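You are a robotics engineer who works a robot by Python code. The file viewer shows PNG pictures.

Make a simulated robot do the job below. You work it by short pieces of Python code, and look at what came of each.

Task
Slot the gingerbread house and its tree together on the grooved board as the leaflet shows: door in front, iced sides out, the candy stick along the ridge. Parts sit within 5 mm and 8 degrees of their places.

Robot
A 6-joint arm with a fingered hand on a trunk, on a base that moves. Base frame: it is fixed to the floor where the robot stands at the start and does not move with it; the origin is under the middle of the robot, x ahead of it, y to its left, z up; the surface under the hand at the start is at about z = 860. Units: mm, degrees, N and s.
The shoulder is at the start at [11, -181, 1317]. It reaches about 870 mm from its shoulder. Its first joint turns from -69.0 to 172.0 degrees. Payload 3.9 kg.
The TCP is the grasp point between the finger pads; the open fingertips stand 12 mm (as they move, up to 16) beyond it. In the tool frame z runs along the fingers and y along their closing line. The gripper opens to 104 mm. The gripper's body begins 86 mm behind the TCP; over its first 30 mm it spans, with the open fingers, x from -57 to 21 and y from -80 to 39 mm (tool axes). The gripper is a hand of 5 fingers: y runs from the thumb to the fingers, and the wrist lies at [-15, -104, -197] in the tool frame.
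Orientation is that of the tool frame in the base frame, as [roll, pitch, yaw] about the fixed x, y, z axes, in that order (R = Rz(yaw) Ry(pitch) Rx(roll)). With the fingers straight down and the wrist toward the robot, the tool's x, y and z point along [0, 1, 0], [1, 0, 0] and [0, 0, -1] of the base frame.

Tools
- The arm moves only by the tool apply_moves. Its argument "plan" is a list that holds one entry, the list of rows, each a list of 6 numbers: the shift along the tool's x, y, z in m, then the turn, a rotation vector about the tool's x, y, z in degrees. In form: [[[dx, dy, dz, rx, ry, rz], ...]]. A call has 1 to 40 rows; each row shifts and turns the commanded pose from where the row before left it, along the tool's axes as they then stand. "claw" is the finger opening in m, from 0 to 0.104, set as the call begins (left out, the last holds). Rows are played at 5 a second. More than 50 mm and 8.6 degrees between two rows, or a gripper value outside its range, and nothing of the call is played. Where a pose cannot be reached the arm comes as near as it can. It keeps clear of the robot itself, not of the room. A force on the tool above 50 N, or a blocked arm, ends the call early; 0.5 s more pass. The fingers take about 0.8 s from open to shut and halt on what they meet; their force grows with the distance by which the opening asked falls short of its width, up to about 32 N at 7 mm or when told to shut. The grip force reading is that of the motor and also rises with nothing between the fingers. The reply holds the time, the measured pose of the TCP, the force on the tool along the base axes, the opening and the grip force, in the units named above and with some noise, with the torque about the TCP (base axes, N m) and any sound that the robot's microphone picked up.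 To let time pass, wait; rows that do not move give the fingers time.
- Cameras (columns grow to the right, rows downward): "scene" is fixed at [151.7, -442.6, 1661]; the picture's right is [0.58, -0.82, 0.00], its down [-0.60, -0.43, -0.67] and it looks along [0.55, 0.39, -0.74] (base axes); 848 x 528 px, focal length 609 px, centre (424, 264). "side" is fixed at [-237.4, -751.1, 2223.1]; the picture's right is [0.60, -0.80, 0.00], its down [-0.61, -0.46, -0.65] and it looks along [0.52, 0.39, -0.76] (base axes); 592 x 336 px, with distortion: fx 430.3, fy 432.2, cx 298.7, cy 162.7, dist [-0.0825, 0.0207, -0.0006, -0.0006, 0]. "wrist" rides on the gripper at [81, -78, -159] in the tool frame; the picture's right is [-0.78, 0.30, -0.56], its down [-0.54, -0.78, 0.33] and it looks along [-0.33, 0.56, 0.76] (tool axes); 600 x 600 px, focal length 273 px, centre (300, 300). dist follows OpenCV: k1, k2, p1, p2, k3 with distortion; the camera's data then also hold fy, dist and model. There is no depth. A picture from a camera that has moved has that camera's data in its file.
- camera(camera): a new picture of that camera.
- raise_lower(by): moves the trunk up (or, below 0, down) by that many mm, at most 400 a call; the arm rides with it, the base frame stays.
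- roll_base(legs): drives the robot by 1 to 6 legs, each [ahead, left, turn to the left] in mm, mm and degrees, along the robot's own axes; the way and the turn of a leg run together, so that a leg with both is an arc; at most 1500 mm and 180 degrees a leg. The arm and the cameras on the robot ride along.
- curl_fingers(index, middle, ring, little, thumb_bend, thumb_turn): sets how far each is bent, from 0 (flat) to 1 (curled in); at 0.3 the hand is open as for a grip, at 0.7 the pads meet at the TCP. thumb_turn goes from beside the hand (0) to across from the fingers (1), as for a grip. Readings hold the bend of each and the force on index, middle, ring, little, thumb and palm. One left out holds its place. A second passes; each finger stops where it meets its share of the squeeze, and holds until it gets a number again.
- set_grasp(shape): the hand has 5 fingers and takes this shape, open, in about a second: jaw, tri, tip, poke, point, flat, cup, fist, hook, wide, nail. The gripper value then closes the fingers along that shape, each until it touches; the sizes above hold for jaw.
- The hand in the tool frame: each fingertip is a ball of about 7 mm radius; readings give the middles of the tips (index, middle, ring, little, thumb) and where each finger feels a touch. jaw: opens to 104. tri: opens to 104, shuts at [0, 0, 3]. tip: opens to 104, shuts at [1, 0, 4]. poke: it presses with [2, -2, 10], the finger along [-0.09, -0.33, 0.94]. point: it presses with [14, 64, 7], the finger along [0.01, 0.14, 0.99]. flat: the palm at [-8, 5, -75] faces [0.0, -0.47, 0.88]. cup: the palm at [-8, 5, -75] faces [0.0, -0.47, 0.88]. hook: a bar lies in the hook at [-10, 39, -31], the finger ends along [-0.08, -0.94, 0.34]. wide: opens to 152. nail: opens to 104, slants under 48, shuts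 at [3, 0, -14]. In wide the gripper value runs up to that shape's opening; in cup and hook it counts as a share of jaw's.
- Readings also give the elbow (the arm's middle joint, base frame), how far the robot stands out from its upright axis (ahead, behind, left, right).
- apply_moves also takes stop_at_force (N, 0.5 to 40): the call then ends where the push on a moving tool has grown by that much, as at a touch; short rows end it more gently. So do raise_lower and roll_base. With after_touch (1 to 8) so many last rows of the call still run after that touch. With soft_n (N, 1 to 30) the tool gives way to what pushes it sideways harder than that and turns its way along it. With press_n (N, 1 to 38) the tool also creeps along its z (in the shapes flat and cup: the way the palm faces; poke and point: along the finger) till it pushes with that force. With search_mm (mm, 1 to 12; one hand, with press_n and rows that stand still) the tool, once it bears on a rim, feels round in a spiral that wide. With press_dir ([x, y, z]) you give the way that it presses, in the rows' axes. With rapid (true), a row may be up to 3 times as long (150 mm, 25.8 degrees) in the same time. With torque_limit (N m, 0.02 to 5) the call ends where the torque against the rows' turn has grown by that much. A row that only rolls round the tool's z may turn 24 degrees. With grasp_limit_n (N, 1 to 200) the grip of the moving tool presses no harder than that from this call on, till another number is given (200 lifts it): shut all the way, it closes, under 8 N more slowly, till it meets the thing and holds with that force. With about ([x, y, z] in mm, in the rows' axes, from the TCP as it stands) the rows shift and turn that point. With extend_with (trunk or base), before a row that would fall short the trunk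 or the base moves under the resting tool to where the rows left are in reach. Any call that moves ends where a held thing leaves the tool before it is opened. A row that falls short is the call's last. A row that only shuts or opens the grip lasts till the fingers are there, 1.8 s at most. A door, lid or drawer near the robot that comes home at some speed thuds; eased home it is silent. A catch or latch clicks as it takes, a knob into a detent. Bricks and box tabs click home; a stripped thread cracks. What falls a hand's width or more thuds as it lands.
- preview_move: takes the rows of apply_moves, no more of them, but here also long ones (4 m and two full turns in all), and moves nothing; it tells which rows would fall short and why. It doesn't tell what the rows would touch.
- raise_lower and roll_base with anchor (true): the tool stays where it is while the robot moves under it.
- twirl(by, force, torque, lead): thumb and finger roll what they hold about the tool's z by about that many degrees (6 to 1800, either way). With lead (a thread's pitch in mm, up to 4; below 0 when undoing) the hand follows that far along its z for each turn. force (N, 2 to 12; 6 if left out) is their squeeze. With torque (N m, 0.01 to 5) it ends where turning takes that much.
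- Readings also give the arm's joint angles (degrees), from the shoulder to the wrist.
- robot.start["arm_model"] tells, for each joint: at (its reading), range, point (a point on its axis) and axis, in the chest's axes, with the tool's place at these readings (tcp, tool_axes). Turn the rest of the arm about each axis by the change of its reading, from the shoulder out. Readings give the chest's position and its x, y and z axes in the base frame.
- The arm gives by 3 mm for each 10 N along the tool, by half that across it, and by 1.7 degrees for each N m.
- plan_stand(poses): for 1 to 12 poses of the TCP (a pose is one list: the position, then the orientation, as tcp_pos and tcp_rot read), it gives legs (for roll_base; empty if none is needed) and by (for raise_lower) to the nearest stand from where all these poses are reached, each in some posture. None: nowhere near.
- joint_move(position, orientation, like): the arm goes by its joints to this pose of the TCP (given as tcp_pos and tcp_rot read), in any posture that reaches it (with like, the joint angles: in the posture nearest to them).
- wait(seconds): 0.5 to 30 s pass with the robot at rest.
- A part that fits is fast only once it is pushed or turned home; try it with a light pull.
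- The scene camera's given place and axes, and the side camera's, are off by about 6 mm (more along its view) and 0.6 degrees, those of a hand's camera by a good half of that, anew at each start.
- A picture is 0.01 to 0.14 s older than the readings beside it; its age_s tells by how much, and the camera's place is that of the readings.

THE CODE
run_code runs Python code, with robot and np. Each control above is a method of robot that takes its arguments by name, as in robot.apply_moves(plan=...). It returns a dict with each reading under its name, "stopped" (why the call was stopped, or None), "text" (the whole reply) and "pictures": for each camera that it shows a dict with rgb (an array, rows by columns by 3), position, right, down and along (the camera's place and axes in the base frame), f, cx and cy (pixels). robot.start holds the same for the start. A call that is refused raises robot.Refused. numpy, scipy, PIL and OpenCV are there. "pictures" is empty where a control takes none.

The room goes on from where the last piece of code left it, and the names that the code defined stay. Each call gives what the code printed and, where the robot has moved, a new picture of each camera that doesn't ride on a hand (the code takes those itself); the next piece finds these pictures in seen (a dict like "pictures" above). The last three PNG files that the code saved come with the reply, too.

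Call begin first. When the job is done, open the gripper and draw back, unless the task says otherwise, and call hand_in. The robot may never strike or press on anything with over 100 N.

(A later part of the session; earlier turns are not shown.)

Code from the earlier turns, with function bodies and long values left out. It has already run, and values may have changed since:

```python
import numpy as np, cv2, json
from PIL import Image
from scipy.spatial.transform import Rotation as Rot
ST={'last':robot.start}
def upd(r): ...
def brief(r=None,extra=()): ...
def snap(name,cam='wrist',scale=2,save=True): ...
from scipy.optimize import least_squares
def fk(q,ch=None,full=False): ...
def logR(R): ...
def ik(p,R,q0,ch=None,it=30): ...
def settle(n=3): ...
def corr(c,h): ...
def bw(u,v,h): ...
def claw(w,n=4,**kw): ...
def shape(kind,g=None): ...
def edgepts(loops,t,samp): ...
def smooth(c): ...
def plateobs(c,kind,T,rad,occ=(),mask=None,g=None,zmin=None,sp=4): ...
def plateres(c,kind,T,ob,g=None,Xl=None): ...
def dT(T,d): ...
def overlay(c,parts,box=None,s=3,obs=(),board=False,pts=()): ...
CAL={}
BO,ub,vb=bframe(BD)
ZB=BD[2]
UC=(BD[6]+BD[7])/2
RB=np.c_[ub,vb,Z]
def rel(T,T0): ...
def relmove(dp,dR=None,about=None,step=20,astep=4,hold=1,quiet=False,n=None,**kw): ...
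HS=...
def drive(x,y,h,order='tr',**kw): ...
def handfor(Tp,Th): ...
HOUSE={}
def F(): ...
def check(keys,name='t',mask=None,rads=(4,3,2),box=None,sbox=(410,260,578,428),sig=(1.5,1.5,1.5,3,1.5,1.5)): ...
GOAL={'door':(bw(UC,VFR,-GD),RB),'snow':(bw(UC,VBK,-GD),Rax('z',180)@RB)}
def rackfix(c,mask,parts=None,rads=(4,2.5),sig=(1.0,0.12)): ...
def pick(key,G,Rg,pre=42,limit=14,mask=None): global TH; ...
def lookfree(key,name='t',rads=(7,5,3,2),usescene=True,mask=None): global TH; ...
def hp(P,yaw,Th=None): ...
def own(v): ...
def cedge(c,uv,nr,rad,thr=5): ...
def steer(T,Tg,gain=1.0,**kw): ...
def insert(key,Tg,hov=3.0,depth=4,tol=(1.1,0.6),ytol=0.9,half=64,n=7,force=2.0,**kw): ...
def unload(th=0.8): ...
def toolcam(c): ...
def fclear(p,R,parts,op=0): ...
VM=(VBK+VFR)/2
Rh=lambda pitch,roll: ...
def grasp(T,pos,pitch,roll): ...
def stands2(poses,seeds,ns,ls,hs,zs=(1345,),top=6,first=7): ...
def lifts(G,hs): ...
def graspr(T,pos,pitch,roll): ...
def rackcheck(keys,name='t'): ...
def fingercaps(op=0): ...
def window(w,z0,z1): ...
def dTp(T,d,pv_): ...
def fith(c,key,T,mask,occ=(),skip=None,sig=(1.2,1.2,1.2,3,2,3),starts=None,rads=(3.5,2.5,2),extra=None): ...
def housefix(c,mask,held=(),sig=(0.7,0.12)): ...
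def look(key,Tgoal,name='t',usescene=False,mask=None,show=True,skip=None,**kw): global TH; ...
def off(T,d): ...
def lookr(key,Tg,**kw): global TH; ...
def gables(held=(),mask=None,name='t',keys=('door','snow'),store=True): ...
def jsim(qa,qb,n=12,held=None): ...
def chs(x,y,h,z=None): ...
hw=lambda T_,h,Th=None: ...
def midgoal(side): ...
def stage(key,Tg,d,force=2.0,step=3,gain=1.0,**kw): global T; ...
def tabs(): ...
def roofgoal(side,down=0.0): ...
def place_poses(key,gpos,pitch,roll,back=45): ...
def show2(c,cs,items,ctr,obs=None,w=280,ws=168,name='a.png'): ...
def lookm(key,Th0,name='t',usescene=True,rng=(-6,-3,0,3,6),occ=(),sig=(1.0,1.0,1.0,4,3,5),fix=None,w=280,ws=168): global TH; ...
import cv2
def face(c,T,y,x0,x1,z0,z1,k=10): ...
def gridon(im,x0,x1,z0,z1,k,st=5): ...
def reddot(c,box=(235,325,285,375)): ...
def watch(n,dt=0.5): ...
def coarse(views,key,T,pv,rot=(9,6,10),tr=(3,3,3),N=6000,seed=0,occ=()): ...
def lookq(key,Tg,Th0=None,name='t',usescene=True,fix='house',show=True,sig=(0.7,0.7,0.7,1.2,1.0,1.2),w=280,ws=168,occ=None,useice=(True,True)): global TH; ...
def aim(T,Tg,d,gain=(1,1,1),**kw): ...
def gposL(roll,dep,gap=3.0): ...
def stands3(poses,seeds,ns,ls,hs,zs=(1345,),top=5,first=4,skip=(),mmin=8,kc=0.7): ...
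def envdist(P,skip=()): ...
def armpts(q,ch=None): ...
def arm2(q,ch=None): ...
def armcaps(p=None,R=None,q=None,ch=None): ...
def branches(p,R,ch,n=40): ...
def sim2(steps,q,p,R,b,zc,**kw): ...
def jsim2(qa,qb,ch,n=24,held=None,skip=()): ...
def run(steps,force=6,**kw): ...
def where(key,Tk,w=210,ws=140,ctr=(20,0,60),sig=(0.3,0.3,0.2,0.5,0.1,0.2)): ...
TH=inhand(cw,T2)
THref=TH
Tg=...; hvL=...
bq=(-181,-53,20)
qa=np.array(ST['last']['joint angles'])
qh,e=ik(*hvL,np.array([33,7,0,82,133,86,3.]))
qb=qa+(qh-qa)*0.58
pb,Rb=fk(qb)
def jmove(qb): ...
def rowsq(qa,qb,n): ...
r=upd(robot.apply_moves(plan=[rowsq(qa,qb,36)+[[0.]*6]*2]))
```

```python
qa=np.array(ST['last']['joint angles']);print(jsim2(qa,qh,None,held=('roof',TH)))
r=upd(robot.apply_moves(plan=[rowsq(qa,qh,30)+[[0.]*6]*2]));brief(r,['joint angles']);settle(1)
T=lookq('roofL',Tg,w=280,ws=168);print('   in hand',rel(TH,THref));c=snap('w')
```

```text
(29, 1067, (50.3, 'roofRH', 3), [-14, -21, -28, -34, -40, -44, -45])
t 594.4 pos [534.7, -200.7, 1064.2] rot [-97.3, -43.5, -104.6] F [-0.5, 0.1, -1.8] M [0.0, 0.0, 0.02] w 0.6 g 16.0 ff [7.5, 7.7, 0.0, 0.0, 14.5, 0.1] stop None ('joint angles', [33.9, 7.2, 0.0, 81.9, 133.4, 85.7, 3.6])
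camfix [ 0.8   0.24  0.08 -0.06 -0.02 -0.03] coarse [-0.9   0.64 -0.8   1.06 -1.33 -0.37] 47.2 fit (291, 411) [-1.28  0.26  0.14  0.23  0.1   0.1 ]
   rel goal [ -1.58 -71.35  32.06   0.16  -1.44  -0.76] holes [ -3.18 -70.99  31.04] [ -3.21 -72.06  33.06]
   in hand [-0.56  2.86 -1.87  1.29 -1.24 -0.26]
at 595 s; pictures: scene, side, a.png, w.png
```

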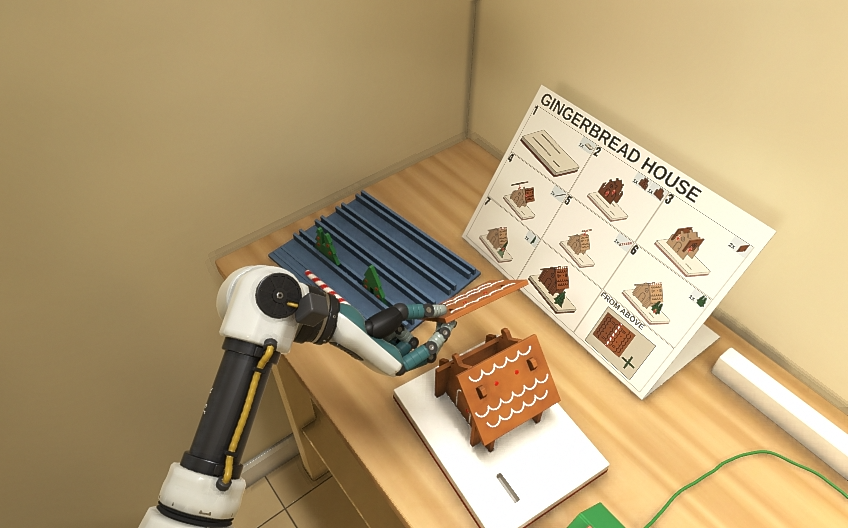

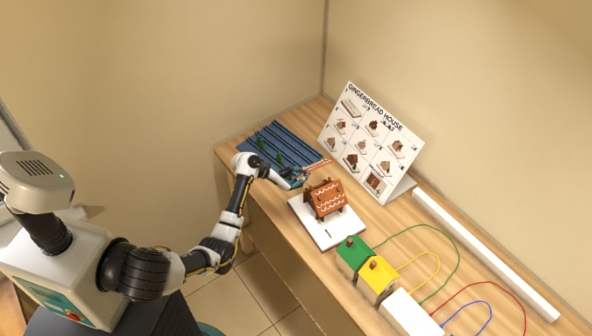

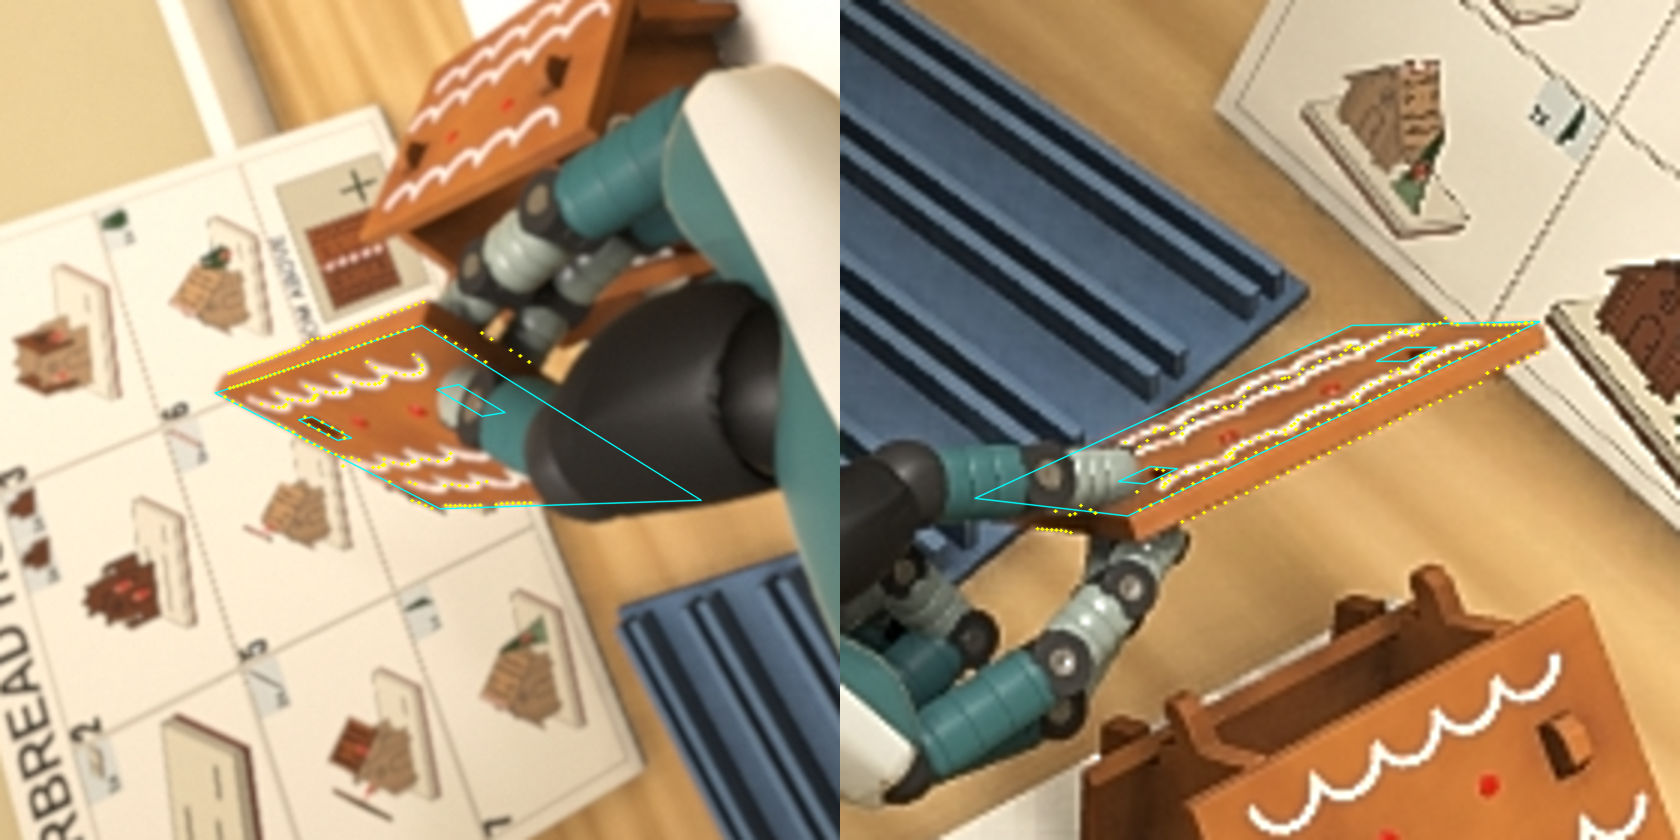

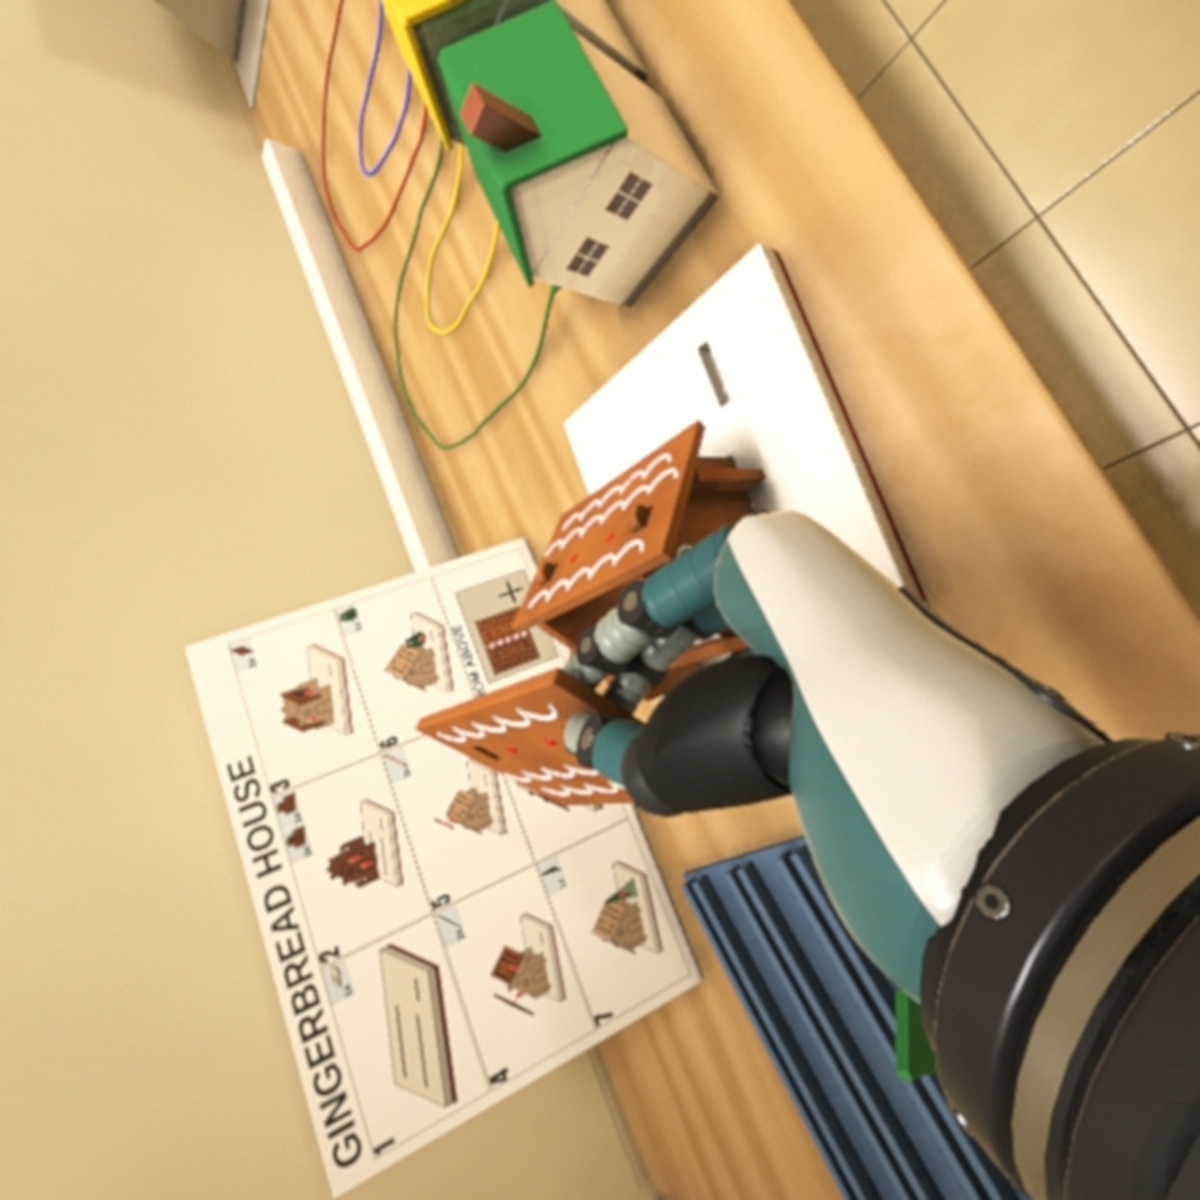

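```python
def savg(n=6):
    acc=[robot.camera(camera='scene')['pictures']['scene']['rgb'].astype(float) for i in range(n)]
    c=dict(robot.camera(camera='scene')['pictures']['scene']);c['rgb']=np.mean(acc,0).round().astype(np.uint8);smooth(c);return corr(c,HS)
cs=savg();old=CAL['sfree']
def crop(c,box,k): return cv2.resize(c['rgb'][box[1]:box[3],box[0]:box[2]],None,fx=k,fy=k,interpolation=cv2.INTER_CUBIC)
box=(425,318,535,398)
a=overlay(cs,[HOUSE['door'],HOUSE['snow'],HOUSE['roofR']],box,8);b=overlay(old,[HOUSE['door'],HOUSE['snow']],box,8)
d=np.clip(128+2*(crop(cs,box,8).astype(float)-crop(old,box,8)),0,255).astype(np.uint8)
Image.fromarray(np.vstack([np.hstack([a,b]),np.hstack([crop(cs,box,8),d])])).save('a.png')
for k,v in tabs().items(): print(k,v)
print((HOUSE['roofR'][1][0]+HOUSE['roofR'][1][1]@[0,3.5,66]-bw(UC,VM,0))@RB)
```

```text
('door', -1) [-28.68 -41.29 103.02]
('door', 1) [ 26.96 -41.5  102.94]
('snow', -1) [ 28.55  37.54 103.51]
('snow', 1) [-27.1   37.7  103.53]
[23.07 -1.37 97.43]
at 595 s; pictures: a.png
```

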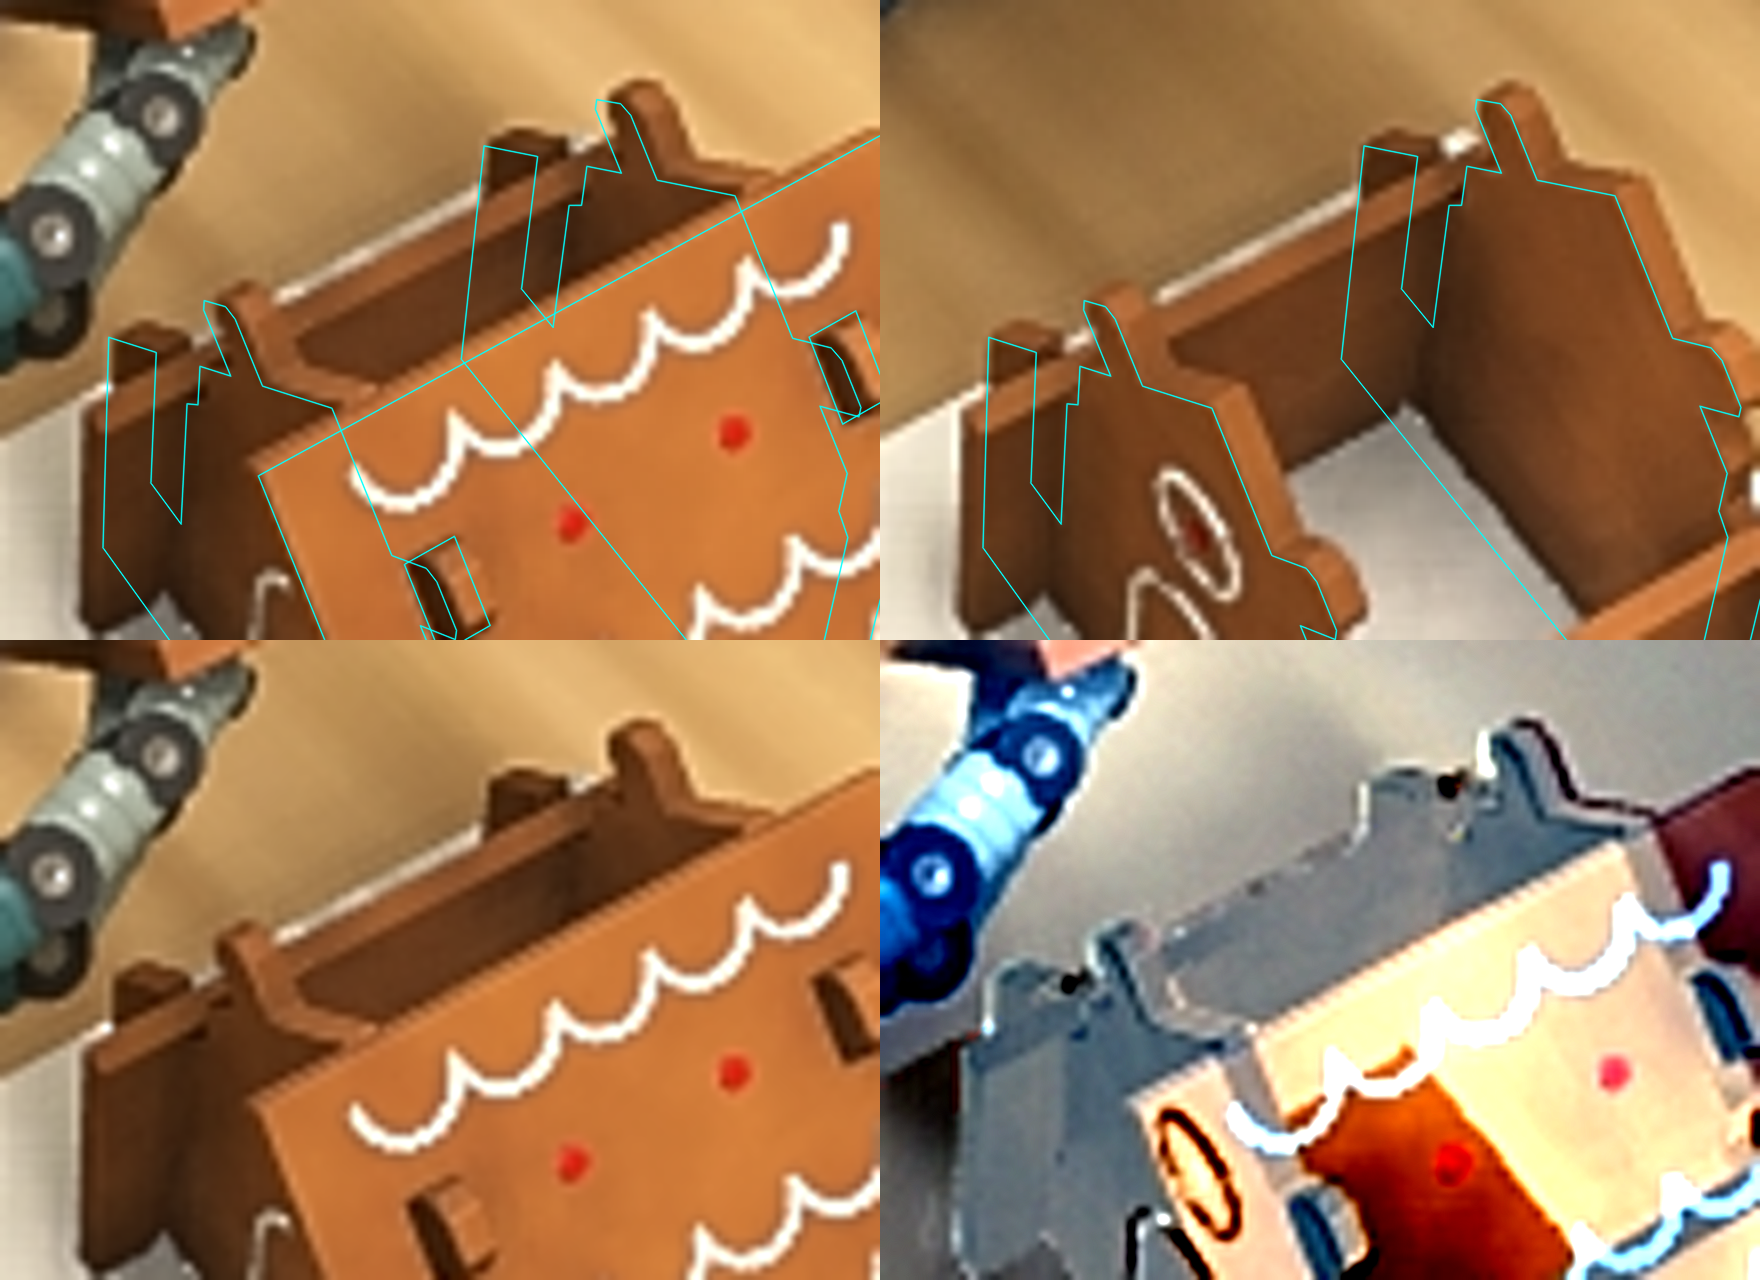

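```python
from scipy.optimize import minimize_scalar
def leanfit(cs,k,T,occ):
    res=[]
    for sgn in (0,):
        Tn=T
        for rad in (2.5,2,1.5):
            o=plateobs(cs,'gable',Tn,rad,occ,None,zmin=ZB+88,sp=1.5);Xl=edgepts(shape('gable'),7,o[0])
            f=lambda d:plateres(cs,'gable',dT(T,np.array([0,0,0,d[0],0,0])),o,Xl=Xl)
            s_=least_squares(f,[0.],loss='cauchy',f_scale=0.5);Tn=dT(T,np.array([0,0,0,s_.x[0],0,0]))
        return Tn,s_.x[0],len(o[0]),np.median(np.abs(s_.fun))
for k in ('door','snow'):
    occ=[v for j,v in HOUSE.items() if j!=k]
    a=leanfit(old,k,HOUSE[k][1],occ);b=leanfit(cs,k,HOUSE[k][1],occ);print(k,a[1:],b[1:])
    HOUSE[k]=('gable',dT(HOUSE[k][1],np.array([0,0,0,b[1]-0.5*a[1],0,0])))
for k,v in tabs().items(): print(k,v)
GOAL['roofL']=roofgoal(-1);Tg=GOAL['roofL']
Image.fromarray(overlay(cs,[HOUSE['door'],HOUSE['snow'],HOUSE['roofR'],('roof',Tg)],box,12)).save('a.png')
G,Rg=handfor(Tg,TH);print(fclear(G,Rg,HOUSE),[fclear(*handfor(off(Tg,[0,-d,0]),TH),HOUSE) for d in (5,10,15,20,30)],(-TH[1].T@TH[0]))
```

```text
door (np.float64(-0.0592635120049695), 57, np.float64(0.12592563989438885)) (np.float64(-0.5636389948659247), 62, np.float64(0.11166293947527704))
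snow (np.float64(-0.06927254832304731), 59, np.float64(0.15737660552086277)) (np.float64(0.8872146870820569), 47, np.float64(0.1987346932395154))
('door', -1) [-28.68 -40.2  103.03]
('door', 1) [ 26.97 -40.41 102.94]
('snow', -1) [ 28.55  39.43 103.53]
('snow', 1) [-27.09  39.58 103.55]
(3.5, 'door', 1) [(3.7, 'door', 1), (5.3, 'door', 2), (5.3, 'door', 2), (5.6, 'door', 2), (10.5, 'door', 2)] [58.38  0.05 75.5 ]
at 595 s; pictures: a.png
```

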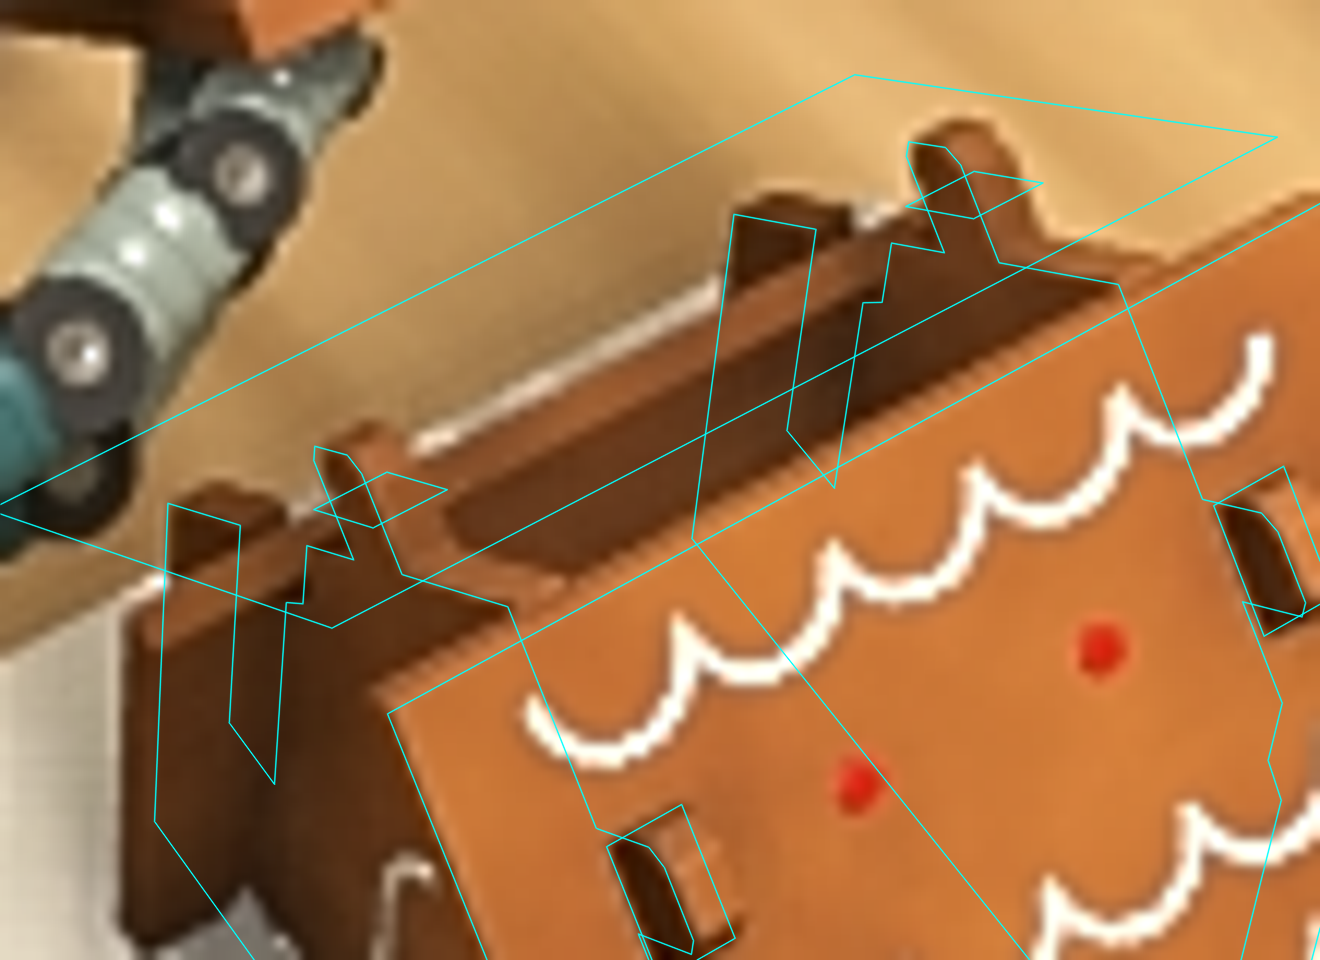

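```python
THref=TH
r=aim(T,Tg,[2,-34,2],gain=(1,1,1),step=8,astep=1.5,stop_at_force=3);brief(r)
T=lookq('roofL',Tg,show=False);print('   in hand',rel(TH,THref))
if not r['stopped']:
    r=aim(T,Tg,[1,-21,0],gain=(0.8,0.8,0.8),step=3,astep=1.5,stop_at_force=2.8);brief(r);settle(1)
    T=lookq('roofL',Tg,w=210,ws=120);print('   in hand',rel(TH,THref),(-TH[1].T@TH[0]))
```

```text
t 597.4 pos [529.5, -205.7, 1015.5] rot [-95.2, -43.6, -106.8] F [0.0, -0.4, -0.4] M [0.01, 0.03, -0.01] w 0.2 g 15.8 ff [7.9, 6.8, 0.1, 0.0, 14.2, 0.1] stop None
camfix [ 1.39  0.43  0.01 -0.02 -0.16 -0.16] coarse [ 0.35 -1.13 -0.54  1.53  0.95 -1.4 ] 47.4 fit (283, 410) [0.89 0.11 1.43 0.98 0.15 0.41]
   rel goal [  1.31 -30.81   4.3    2.71   1.24  -1.01] holes [  2.79 -33.26   5.25] [  2.76 -34.63   3.49]
   in hand [-0.12  3.25  2.08  2.52  1.09 -1.  ]
t 598.8 pos [527.4, -211.0, 1002.0] rot [-95.1, -41.3, -105.7] F [0.3, -0.3, -1.3] M [0.02, 0.02, -0.02] w 0.2 g 16.1 ff [7.9, 6.8, 0.1, 0.1, 14.3, 0.1] stop None
camfix [ 1.09 -0.    0.7  -0.05 -0.12 -0.13] coarse [ 0.38 -0.78 -0.69  1.64  0.79 -1.46] 47.4 fit (293, 392) [ 0.21 -0.01  1.27  0.7   0.19  0.33]
   rel goal [  0.31 -20.87  -0.3    0.15   0.15  -0.53] holes [  0.51 -20.67  -0.19] [  0.51 -21.42  -0.4 ]
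   in hand [-0.62  3.41  1.65  2.34  0.97 -1.12] [57.76  0.84 74.9 ]
at 599 s; pictures: scene, side, a.png
```

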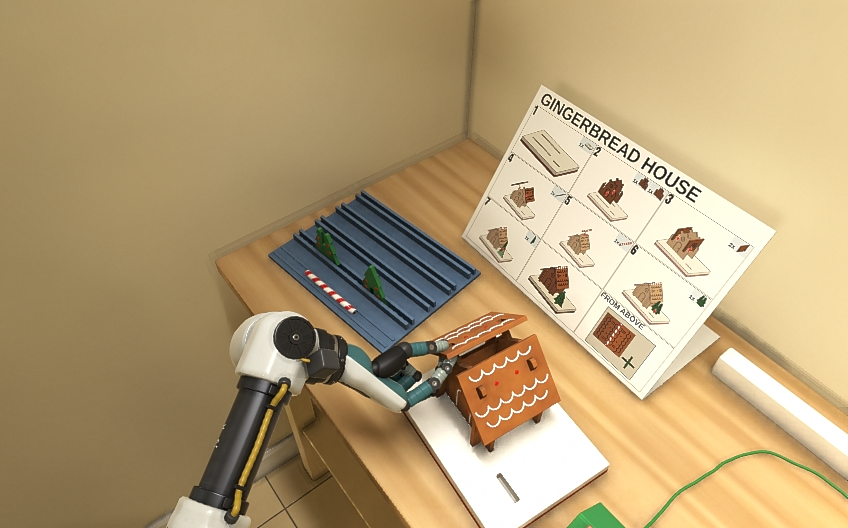

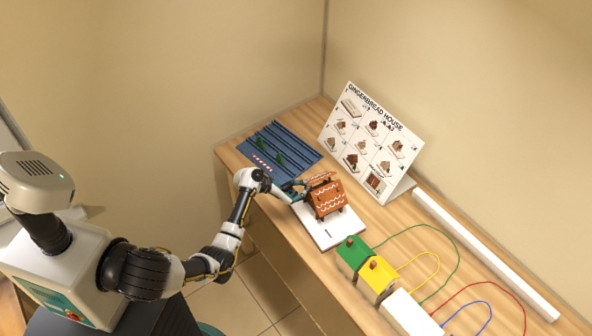

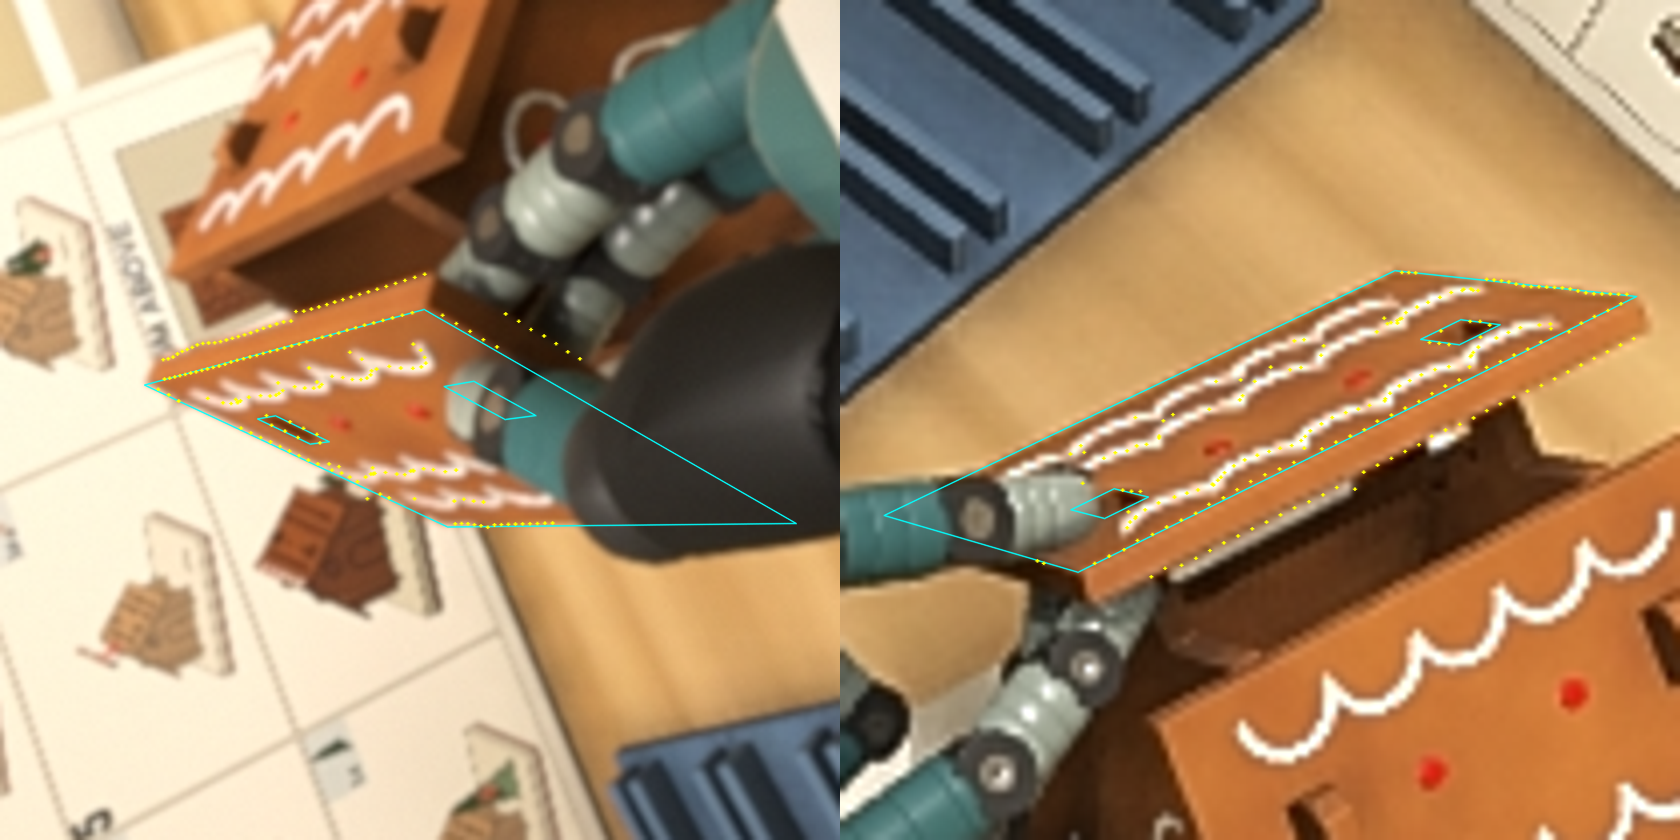

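```python
THref=TH
r=aim(T,Tg,[0.3,-16.5,0],gain=(0.5,0.6,0.3),step=2,astep=1.5,stop_at_force=2.8);print(F()@Tg[1])
T=lookq('roofL',Tg,show=False)
e=rel(T,Tg);hs=[((T[0]+T[1]@[x,3.5,66])-(Tg[0]+Tg[1]@[x,3.5,66]))@Tg[1] for x in (-40,40)]
if max(abs(h[0]) for h in hs)<1.2 and max(abs(h[2]) for h in hs)<1.6:
    r=relmove(Tg[1]@[0,7,0],step=1.5,stop_at_force=2.5);print(F()@Tg[1])
T=lookq('roofL',Tg,w=210,ws=120);print('   in hand',rel(TH,THref))
```

```text
[-0.19  0.63 -0.18]
camfix [ 0.82  0.03  0.34 -0.05 -0.07 -0.13] coarse [ 0.26 -0.24 -0.44 -0.44 -0.41 -0.32] 47.1 fit (298, 394) [-0.12  0.24  0.52  0.48  0.41  0.36]
   rel goal [  0.23 -15.69   0.68   0.19   0.17  -0.49] holes [  0.46 -15.56   0.81] [  0.45 -16.25   0.57]
t 602.7 pos [525.7, -221.1, 995.1] rot [-95.0, -41.3, -105.8] F [-0.1, -1.2, 1.9] M [0.0, -0.01, -0.01] w 0.0 g 16.5 ff [7.8, 6.6, 0.0, 0.0, 14.5, 0.0] stop None
[0.34 0.04 1.04]
camfix [ 1.28 -1.21  0.56 -0.01 -0.07 -0.14] coarse [ 0.73 -0.51 -1.12 -1.16 -0.45 -0.81] 47.6 fit (286, 395) [0.19 0.16 1.24 0.59 0.26 0.44]
   rel goal [ 0.95 -8.32  0.13 -0.45  0.01 -0.92] holes [ 1.03 -7.16  0.11] [ 1.02 -8.44  0.1 ]
   in hand [ 1.16 -0.68 -0.07 -0.57 -0.19 -0.37]
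at 603 s; pictures: scene, side, a.png
```

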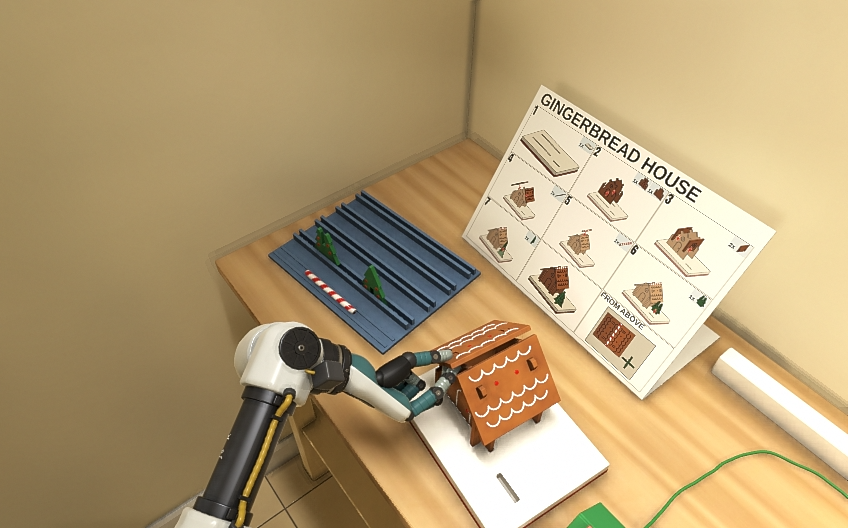

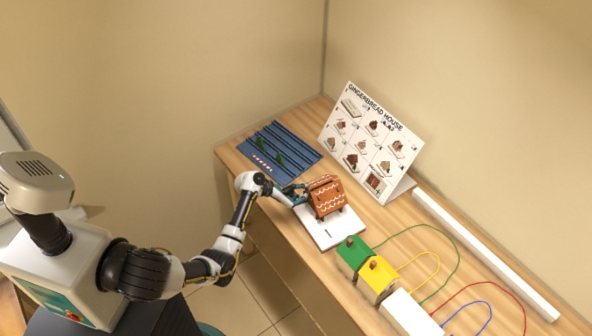

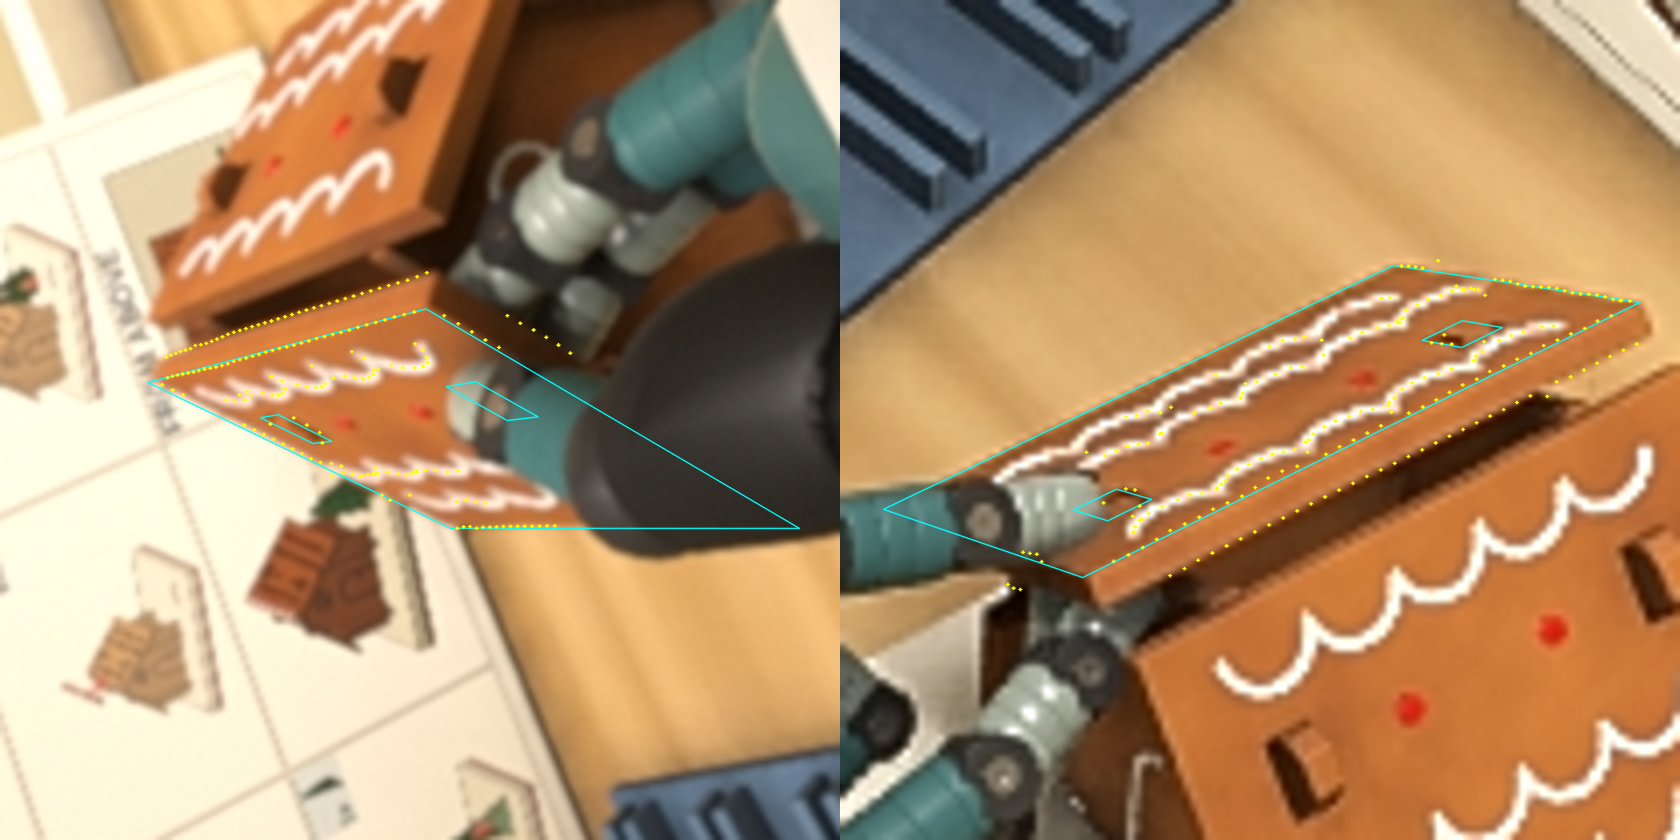

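```python
r=relmove(Tg[1]@[-0.2,5,0.2],step=1.2,stop_at_force=2.8);print(F()@Tg[1])
T=lookq('roofL',Tg,show=False)
if not r['stopped']:
    hs=np.mean([((T[0]+T[1]@[x,3.5,66])-(Tg[0]+Tg[1]@[x,3.5,66]))@Tg[1] for x in (-40,40)],0)
    r=relmove(Tg[1]@[0,min(-hs[1],4),0],step=1,stop_at_force=2.8);print(F()@Tg[1])
T=lookq('roofL',Tg,w=210,ws=120);print('   in hand',rel(TH,THref))
```

```text
t 604.6 pos [523.9, -223.0, 991.0] rot [-95.0, -41.4, -105.7] F [-0.7, -0.7, 2.5] M [0.0, 0.0, -0.03] w 0.0 g 16.0 ff [8.1, 6.8, 0.0, 0.0, 15.3, 0.1] stop None
[ 0.23 -0.69  1.63]
camfix [ 0.43 -1.27  0.76 -0.03 -0.01 -0.05] coarse [ 0.54 -0.72 -1.12 -1.21 -0.13 -0.54] 46.3 fit (245, 386) [1.68 0.06 1.84 1.43 0.61 0.97]
   rel goal [ 0.42 -2.92  1.04  0.29  0.62 -0.11] holes [ 1.14 -3.18  1.48] [ 1.14 -3.33  0.61]
t 606.3 pos [522.8, -224.7, 988.6] rot [-95.0, -41.3, -105.8] F [-0.3, -0.2, 2.8] M [-0.07, -0.02, -0.01] w 0.0 g 16.0 ff [7.5, 6.6, 0.1, 0.0, 15.6, 0.0] stop None
[ 0.35 -1.36  1.76]
camfix [-0.01 -0.73  0.97 -0.06 -0.03 -0.05] coarse [ 0.68 -0.51 -0.99 -0.58 -0.1   0.5 ] 46.4 fit (253, 390) [ 1.4  -0.28  1.56  1.5   0.37  0.62]
   rel goal [ 0.68 -0.25  0.71  1.02  0.44  0.58] holes [ 1.16 -1.84  1.06] [ 1.15 -1.02  0.45]
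   in hand [ 1.73 -0.66  0.82  0.92  0.27  1.12]
at 607 s; pictures: scene, side, a.png
```

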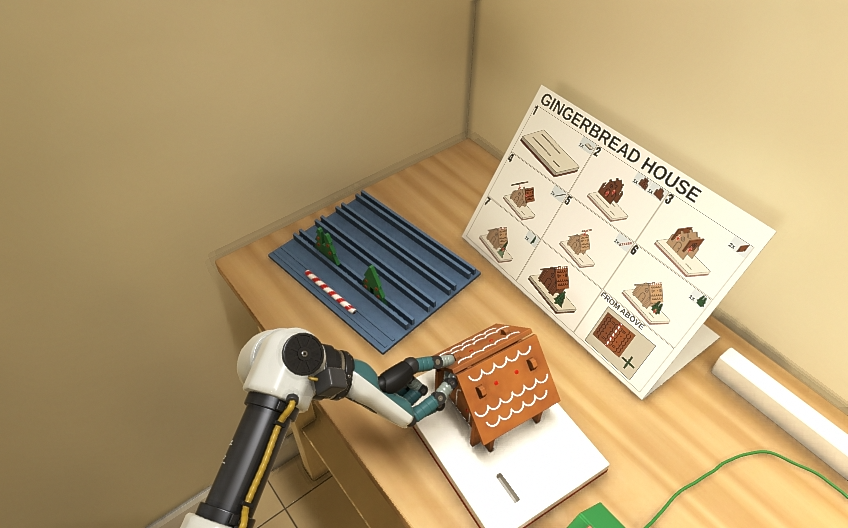

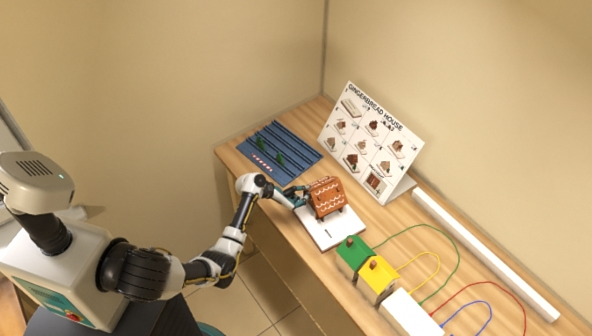

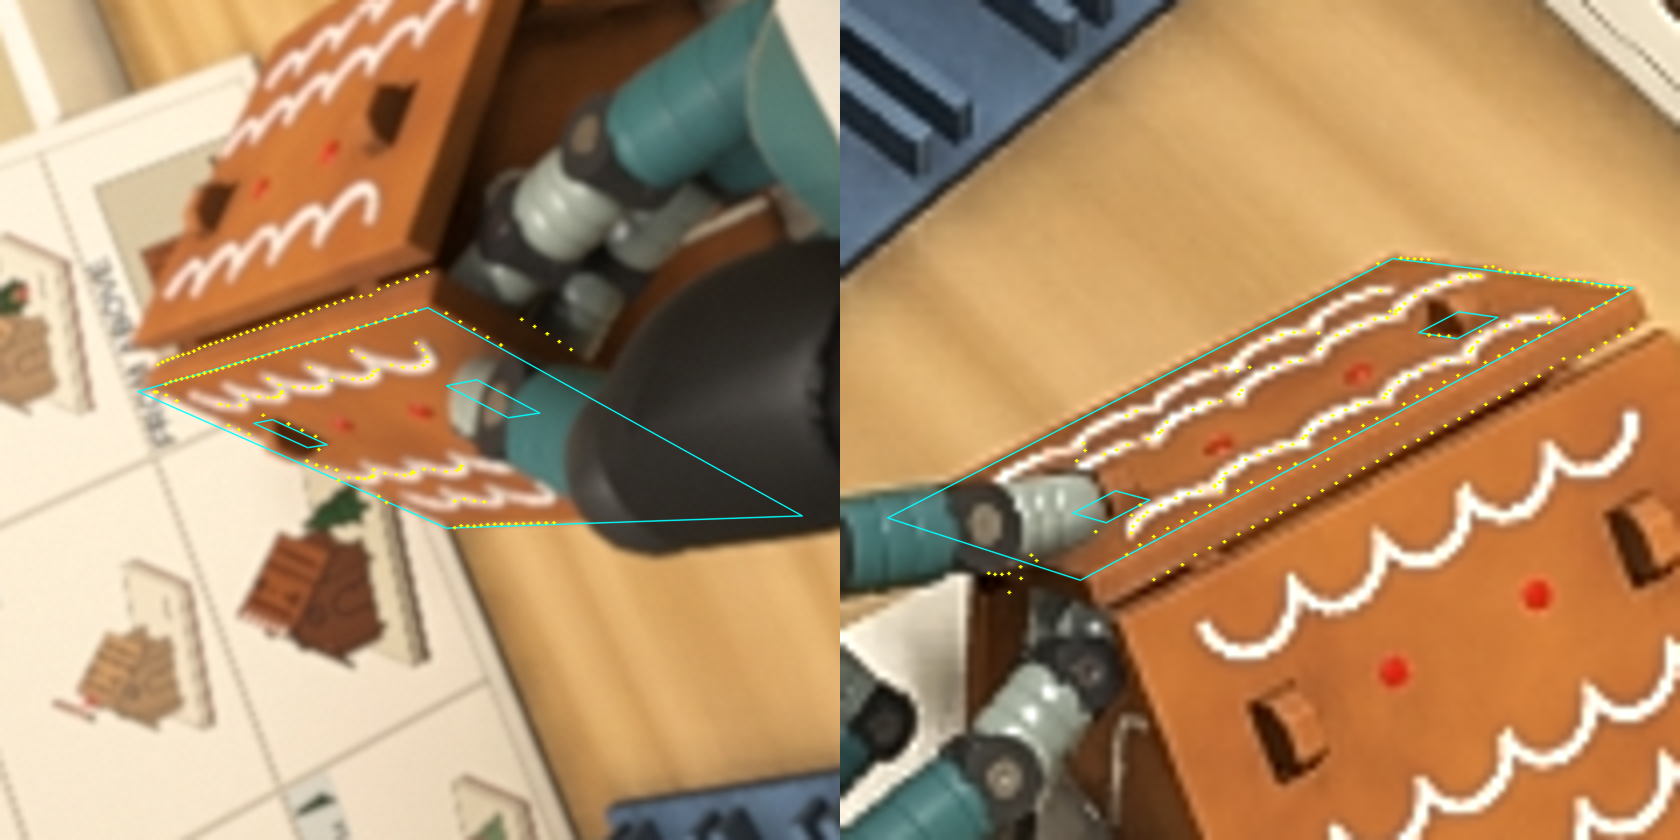

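```python
r=relmove(Tg[1]@[0,0.3,0.7],quiet=True);print(F()@Tg[1])
claw(0,3,grasp_limit_n=4);r=claw(16,5);brief(r,['fingertips']);print(F()@Tg[1])
T=lookq('roofL',Tg,show=False);HOUSE['roofL']=('roof',T)
r=relmove(Tg[1]@[30,0,0],step=4,stop_at_force=2.8);print(F())
if not r['stopped']: r=relmove(-vb*20+[0,0,15],step=8,stop_at_force=3)
settle(1);c=snap('w')
check(['roofL','roofR'],sbox=(410,300,578,468),sig=(1,0.7,1,1,1,1))
```

```text
[ 0.05 -1.28 -0.03]
t 611.0 pos [522.8, -226.4, 989.3] rot [-95.1, -41.2, -105.6] F [0.9, -0.7, 0.5] M [0.03, 0.01, 0.03] w 14.1 g 0.1 ff [0.0, 0.0, 0.1, 0.0, 0.0, 0.1] stop None ('fingertips', [[7.9, 14.7, 3.4], [-9.2, 16.3, 4.3], [-25.0, -6.7, -54.7], [-36.0, -8.7, -62.5], [-0.7, -16.5, 3.2]])
[-0.1   0.28  0.24]
camfix [ 2.53 -0.03  0.9  -0.03 -0.39 -0.19] coarse [ 0.31 -0.38 -1.24 -0.09 -0.22  0.79] 45.3 fit (261, 372) [-0.11  0.18  1.07  0.31 -0.23  0.3 ]
   rel goal [ 0.1  -0.11 -0.65  0.46 -0.13  0.74] holes [-0.08 -1.16 -0.71] [-0.09 -0.13 -0.53]
t 613.5 pos [495.1, -214.1, 987.4] rot [-95.0, -41.3, -105.9] F [-0.6, 1.1, 0.1] M [-0.02, 0.01, 0.0] w 14.1 g 0.1 ff [0.0, 0.0, 0.0, 0.0, 0.0, 0.0] stop None
[ 0.32  0.61 -0.12]
t 615.7 pos [477.4, -207.5, 1003.3] rot [-95.0, -41.2, -105.7] F [0.4, 0.1, 1.1] M [0.0, -0.02, 0.02] w 14.1 g 0.2 ff [0.1, 0.1, 0.0, 0.1, 0.0, 0.0] stop None
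roofL [-0.15 -0.45 -0.55  0.6  -0.3   0.49] [(122, 0.28), (178, 0.22), (70, 0.53), (106, 0.26)]
roofR [ 1.77  0.28  0.3   1.4  -0.7  -0.02] [(199, 0.4), (76, 0.26), (79, 0.54), (94, 0.16)]
at 616 s; pictures: scene, side, w.png, a.png
```

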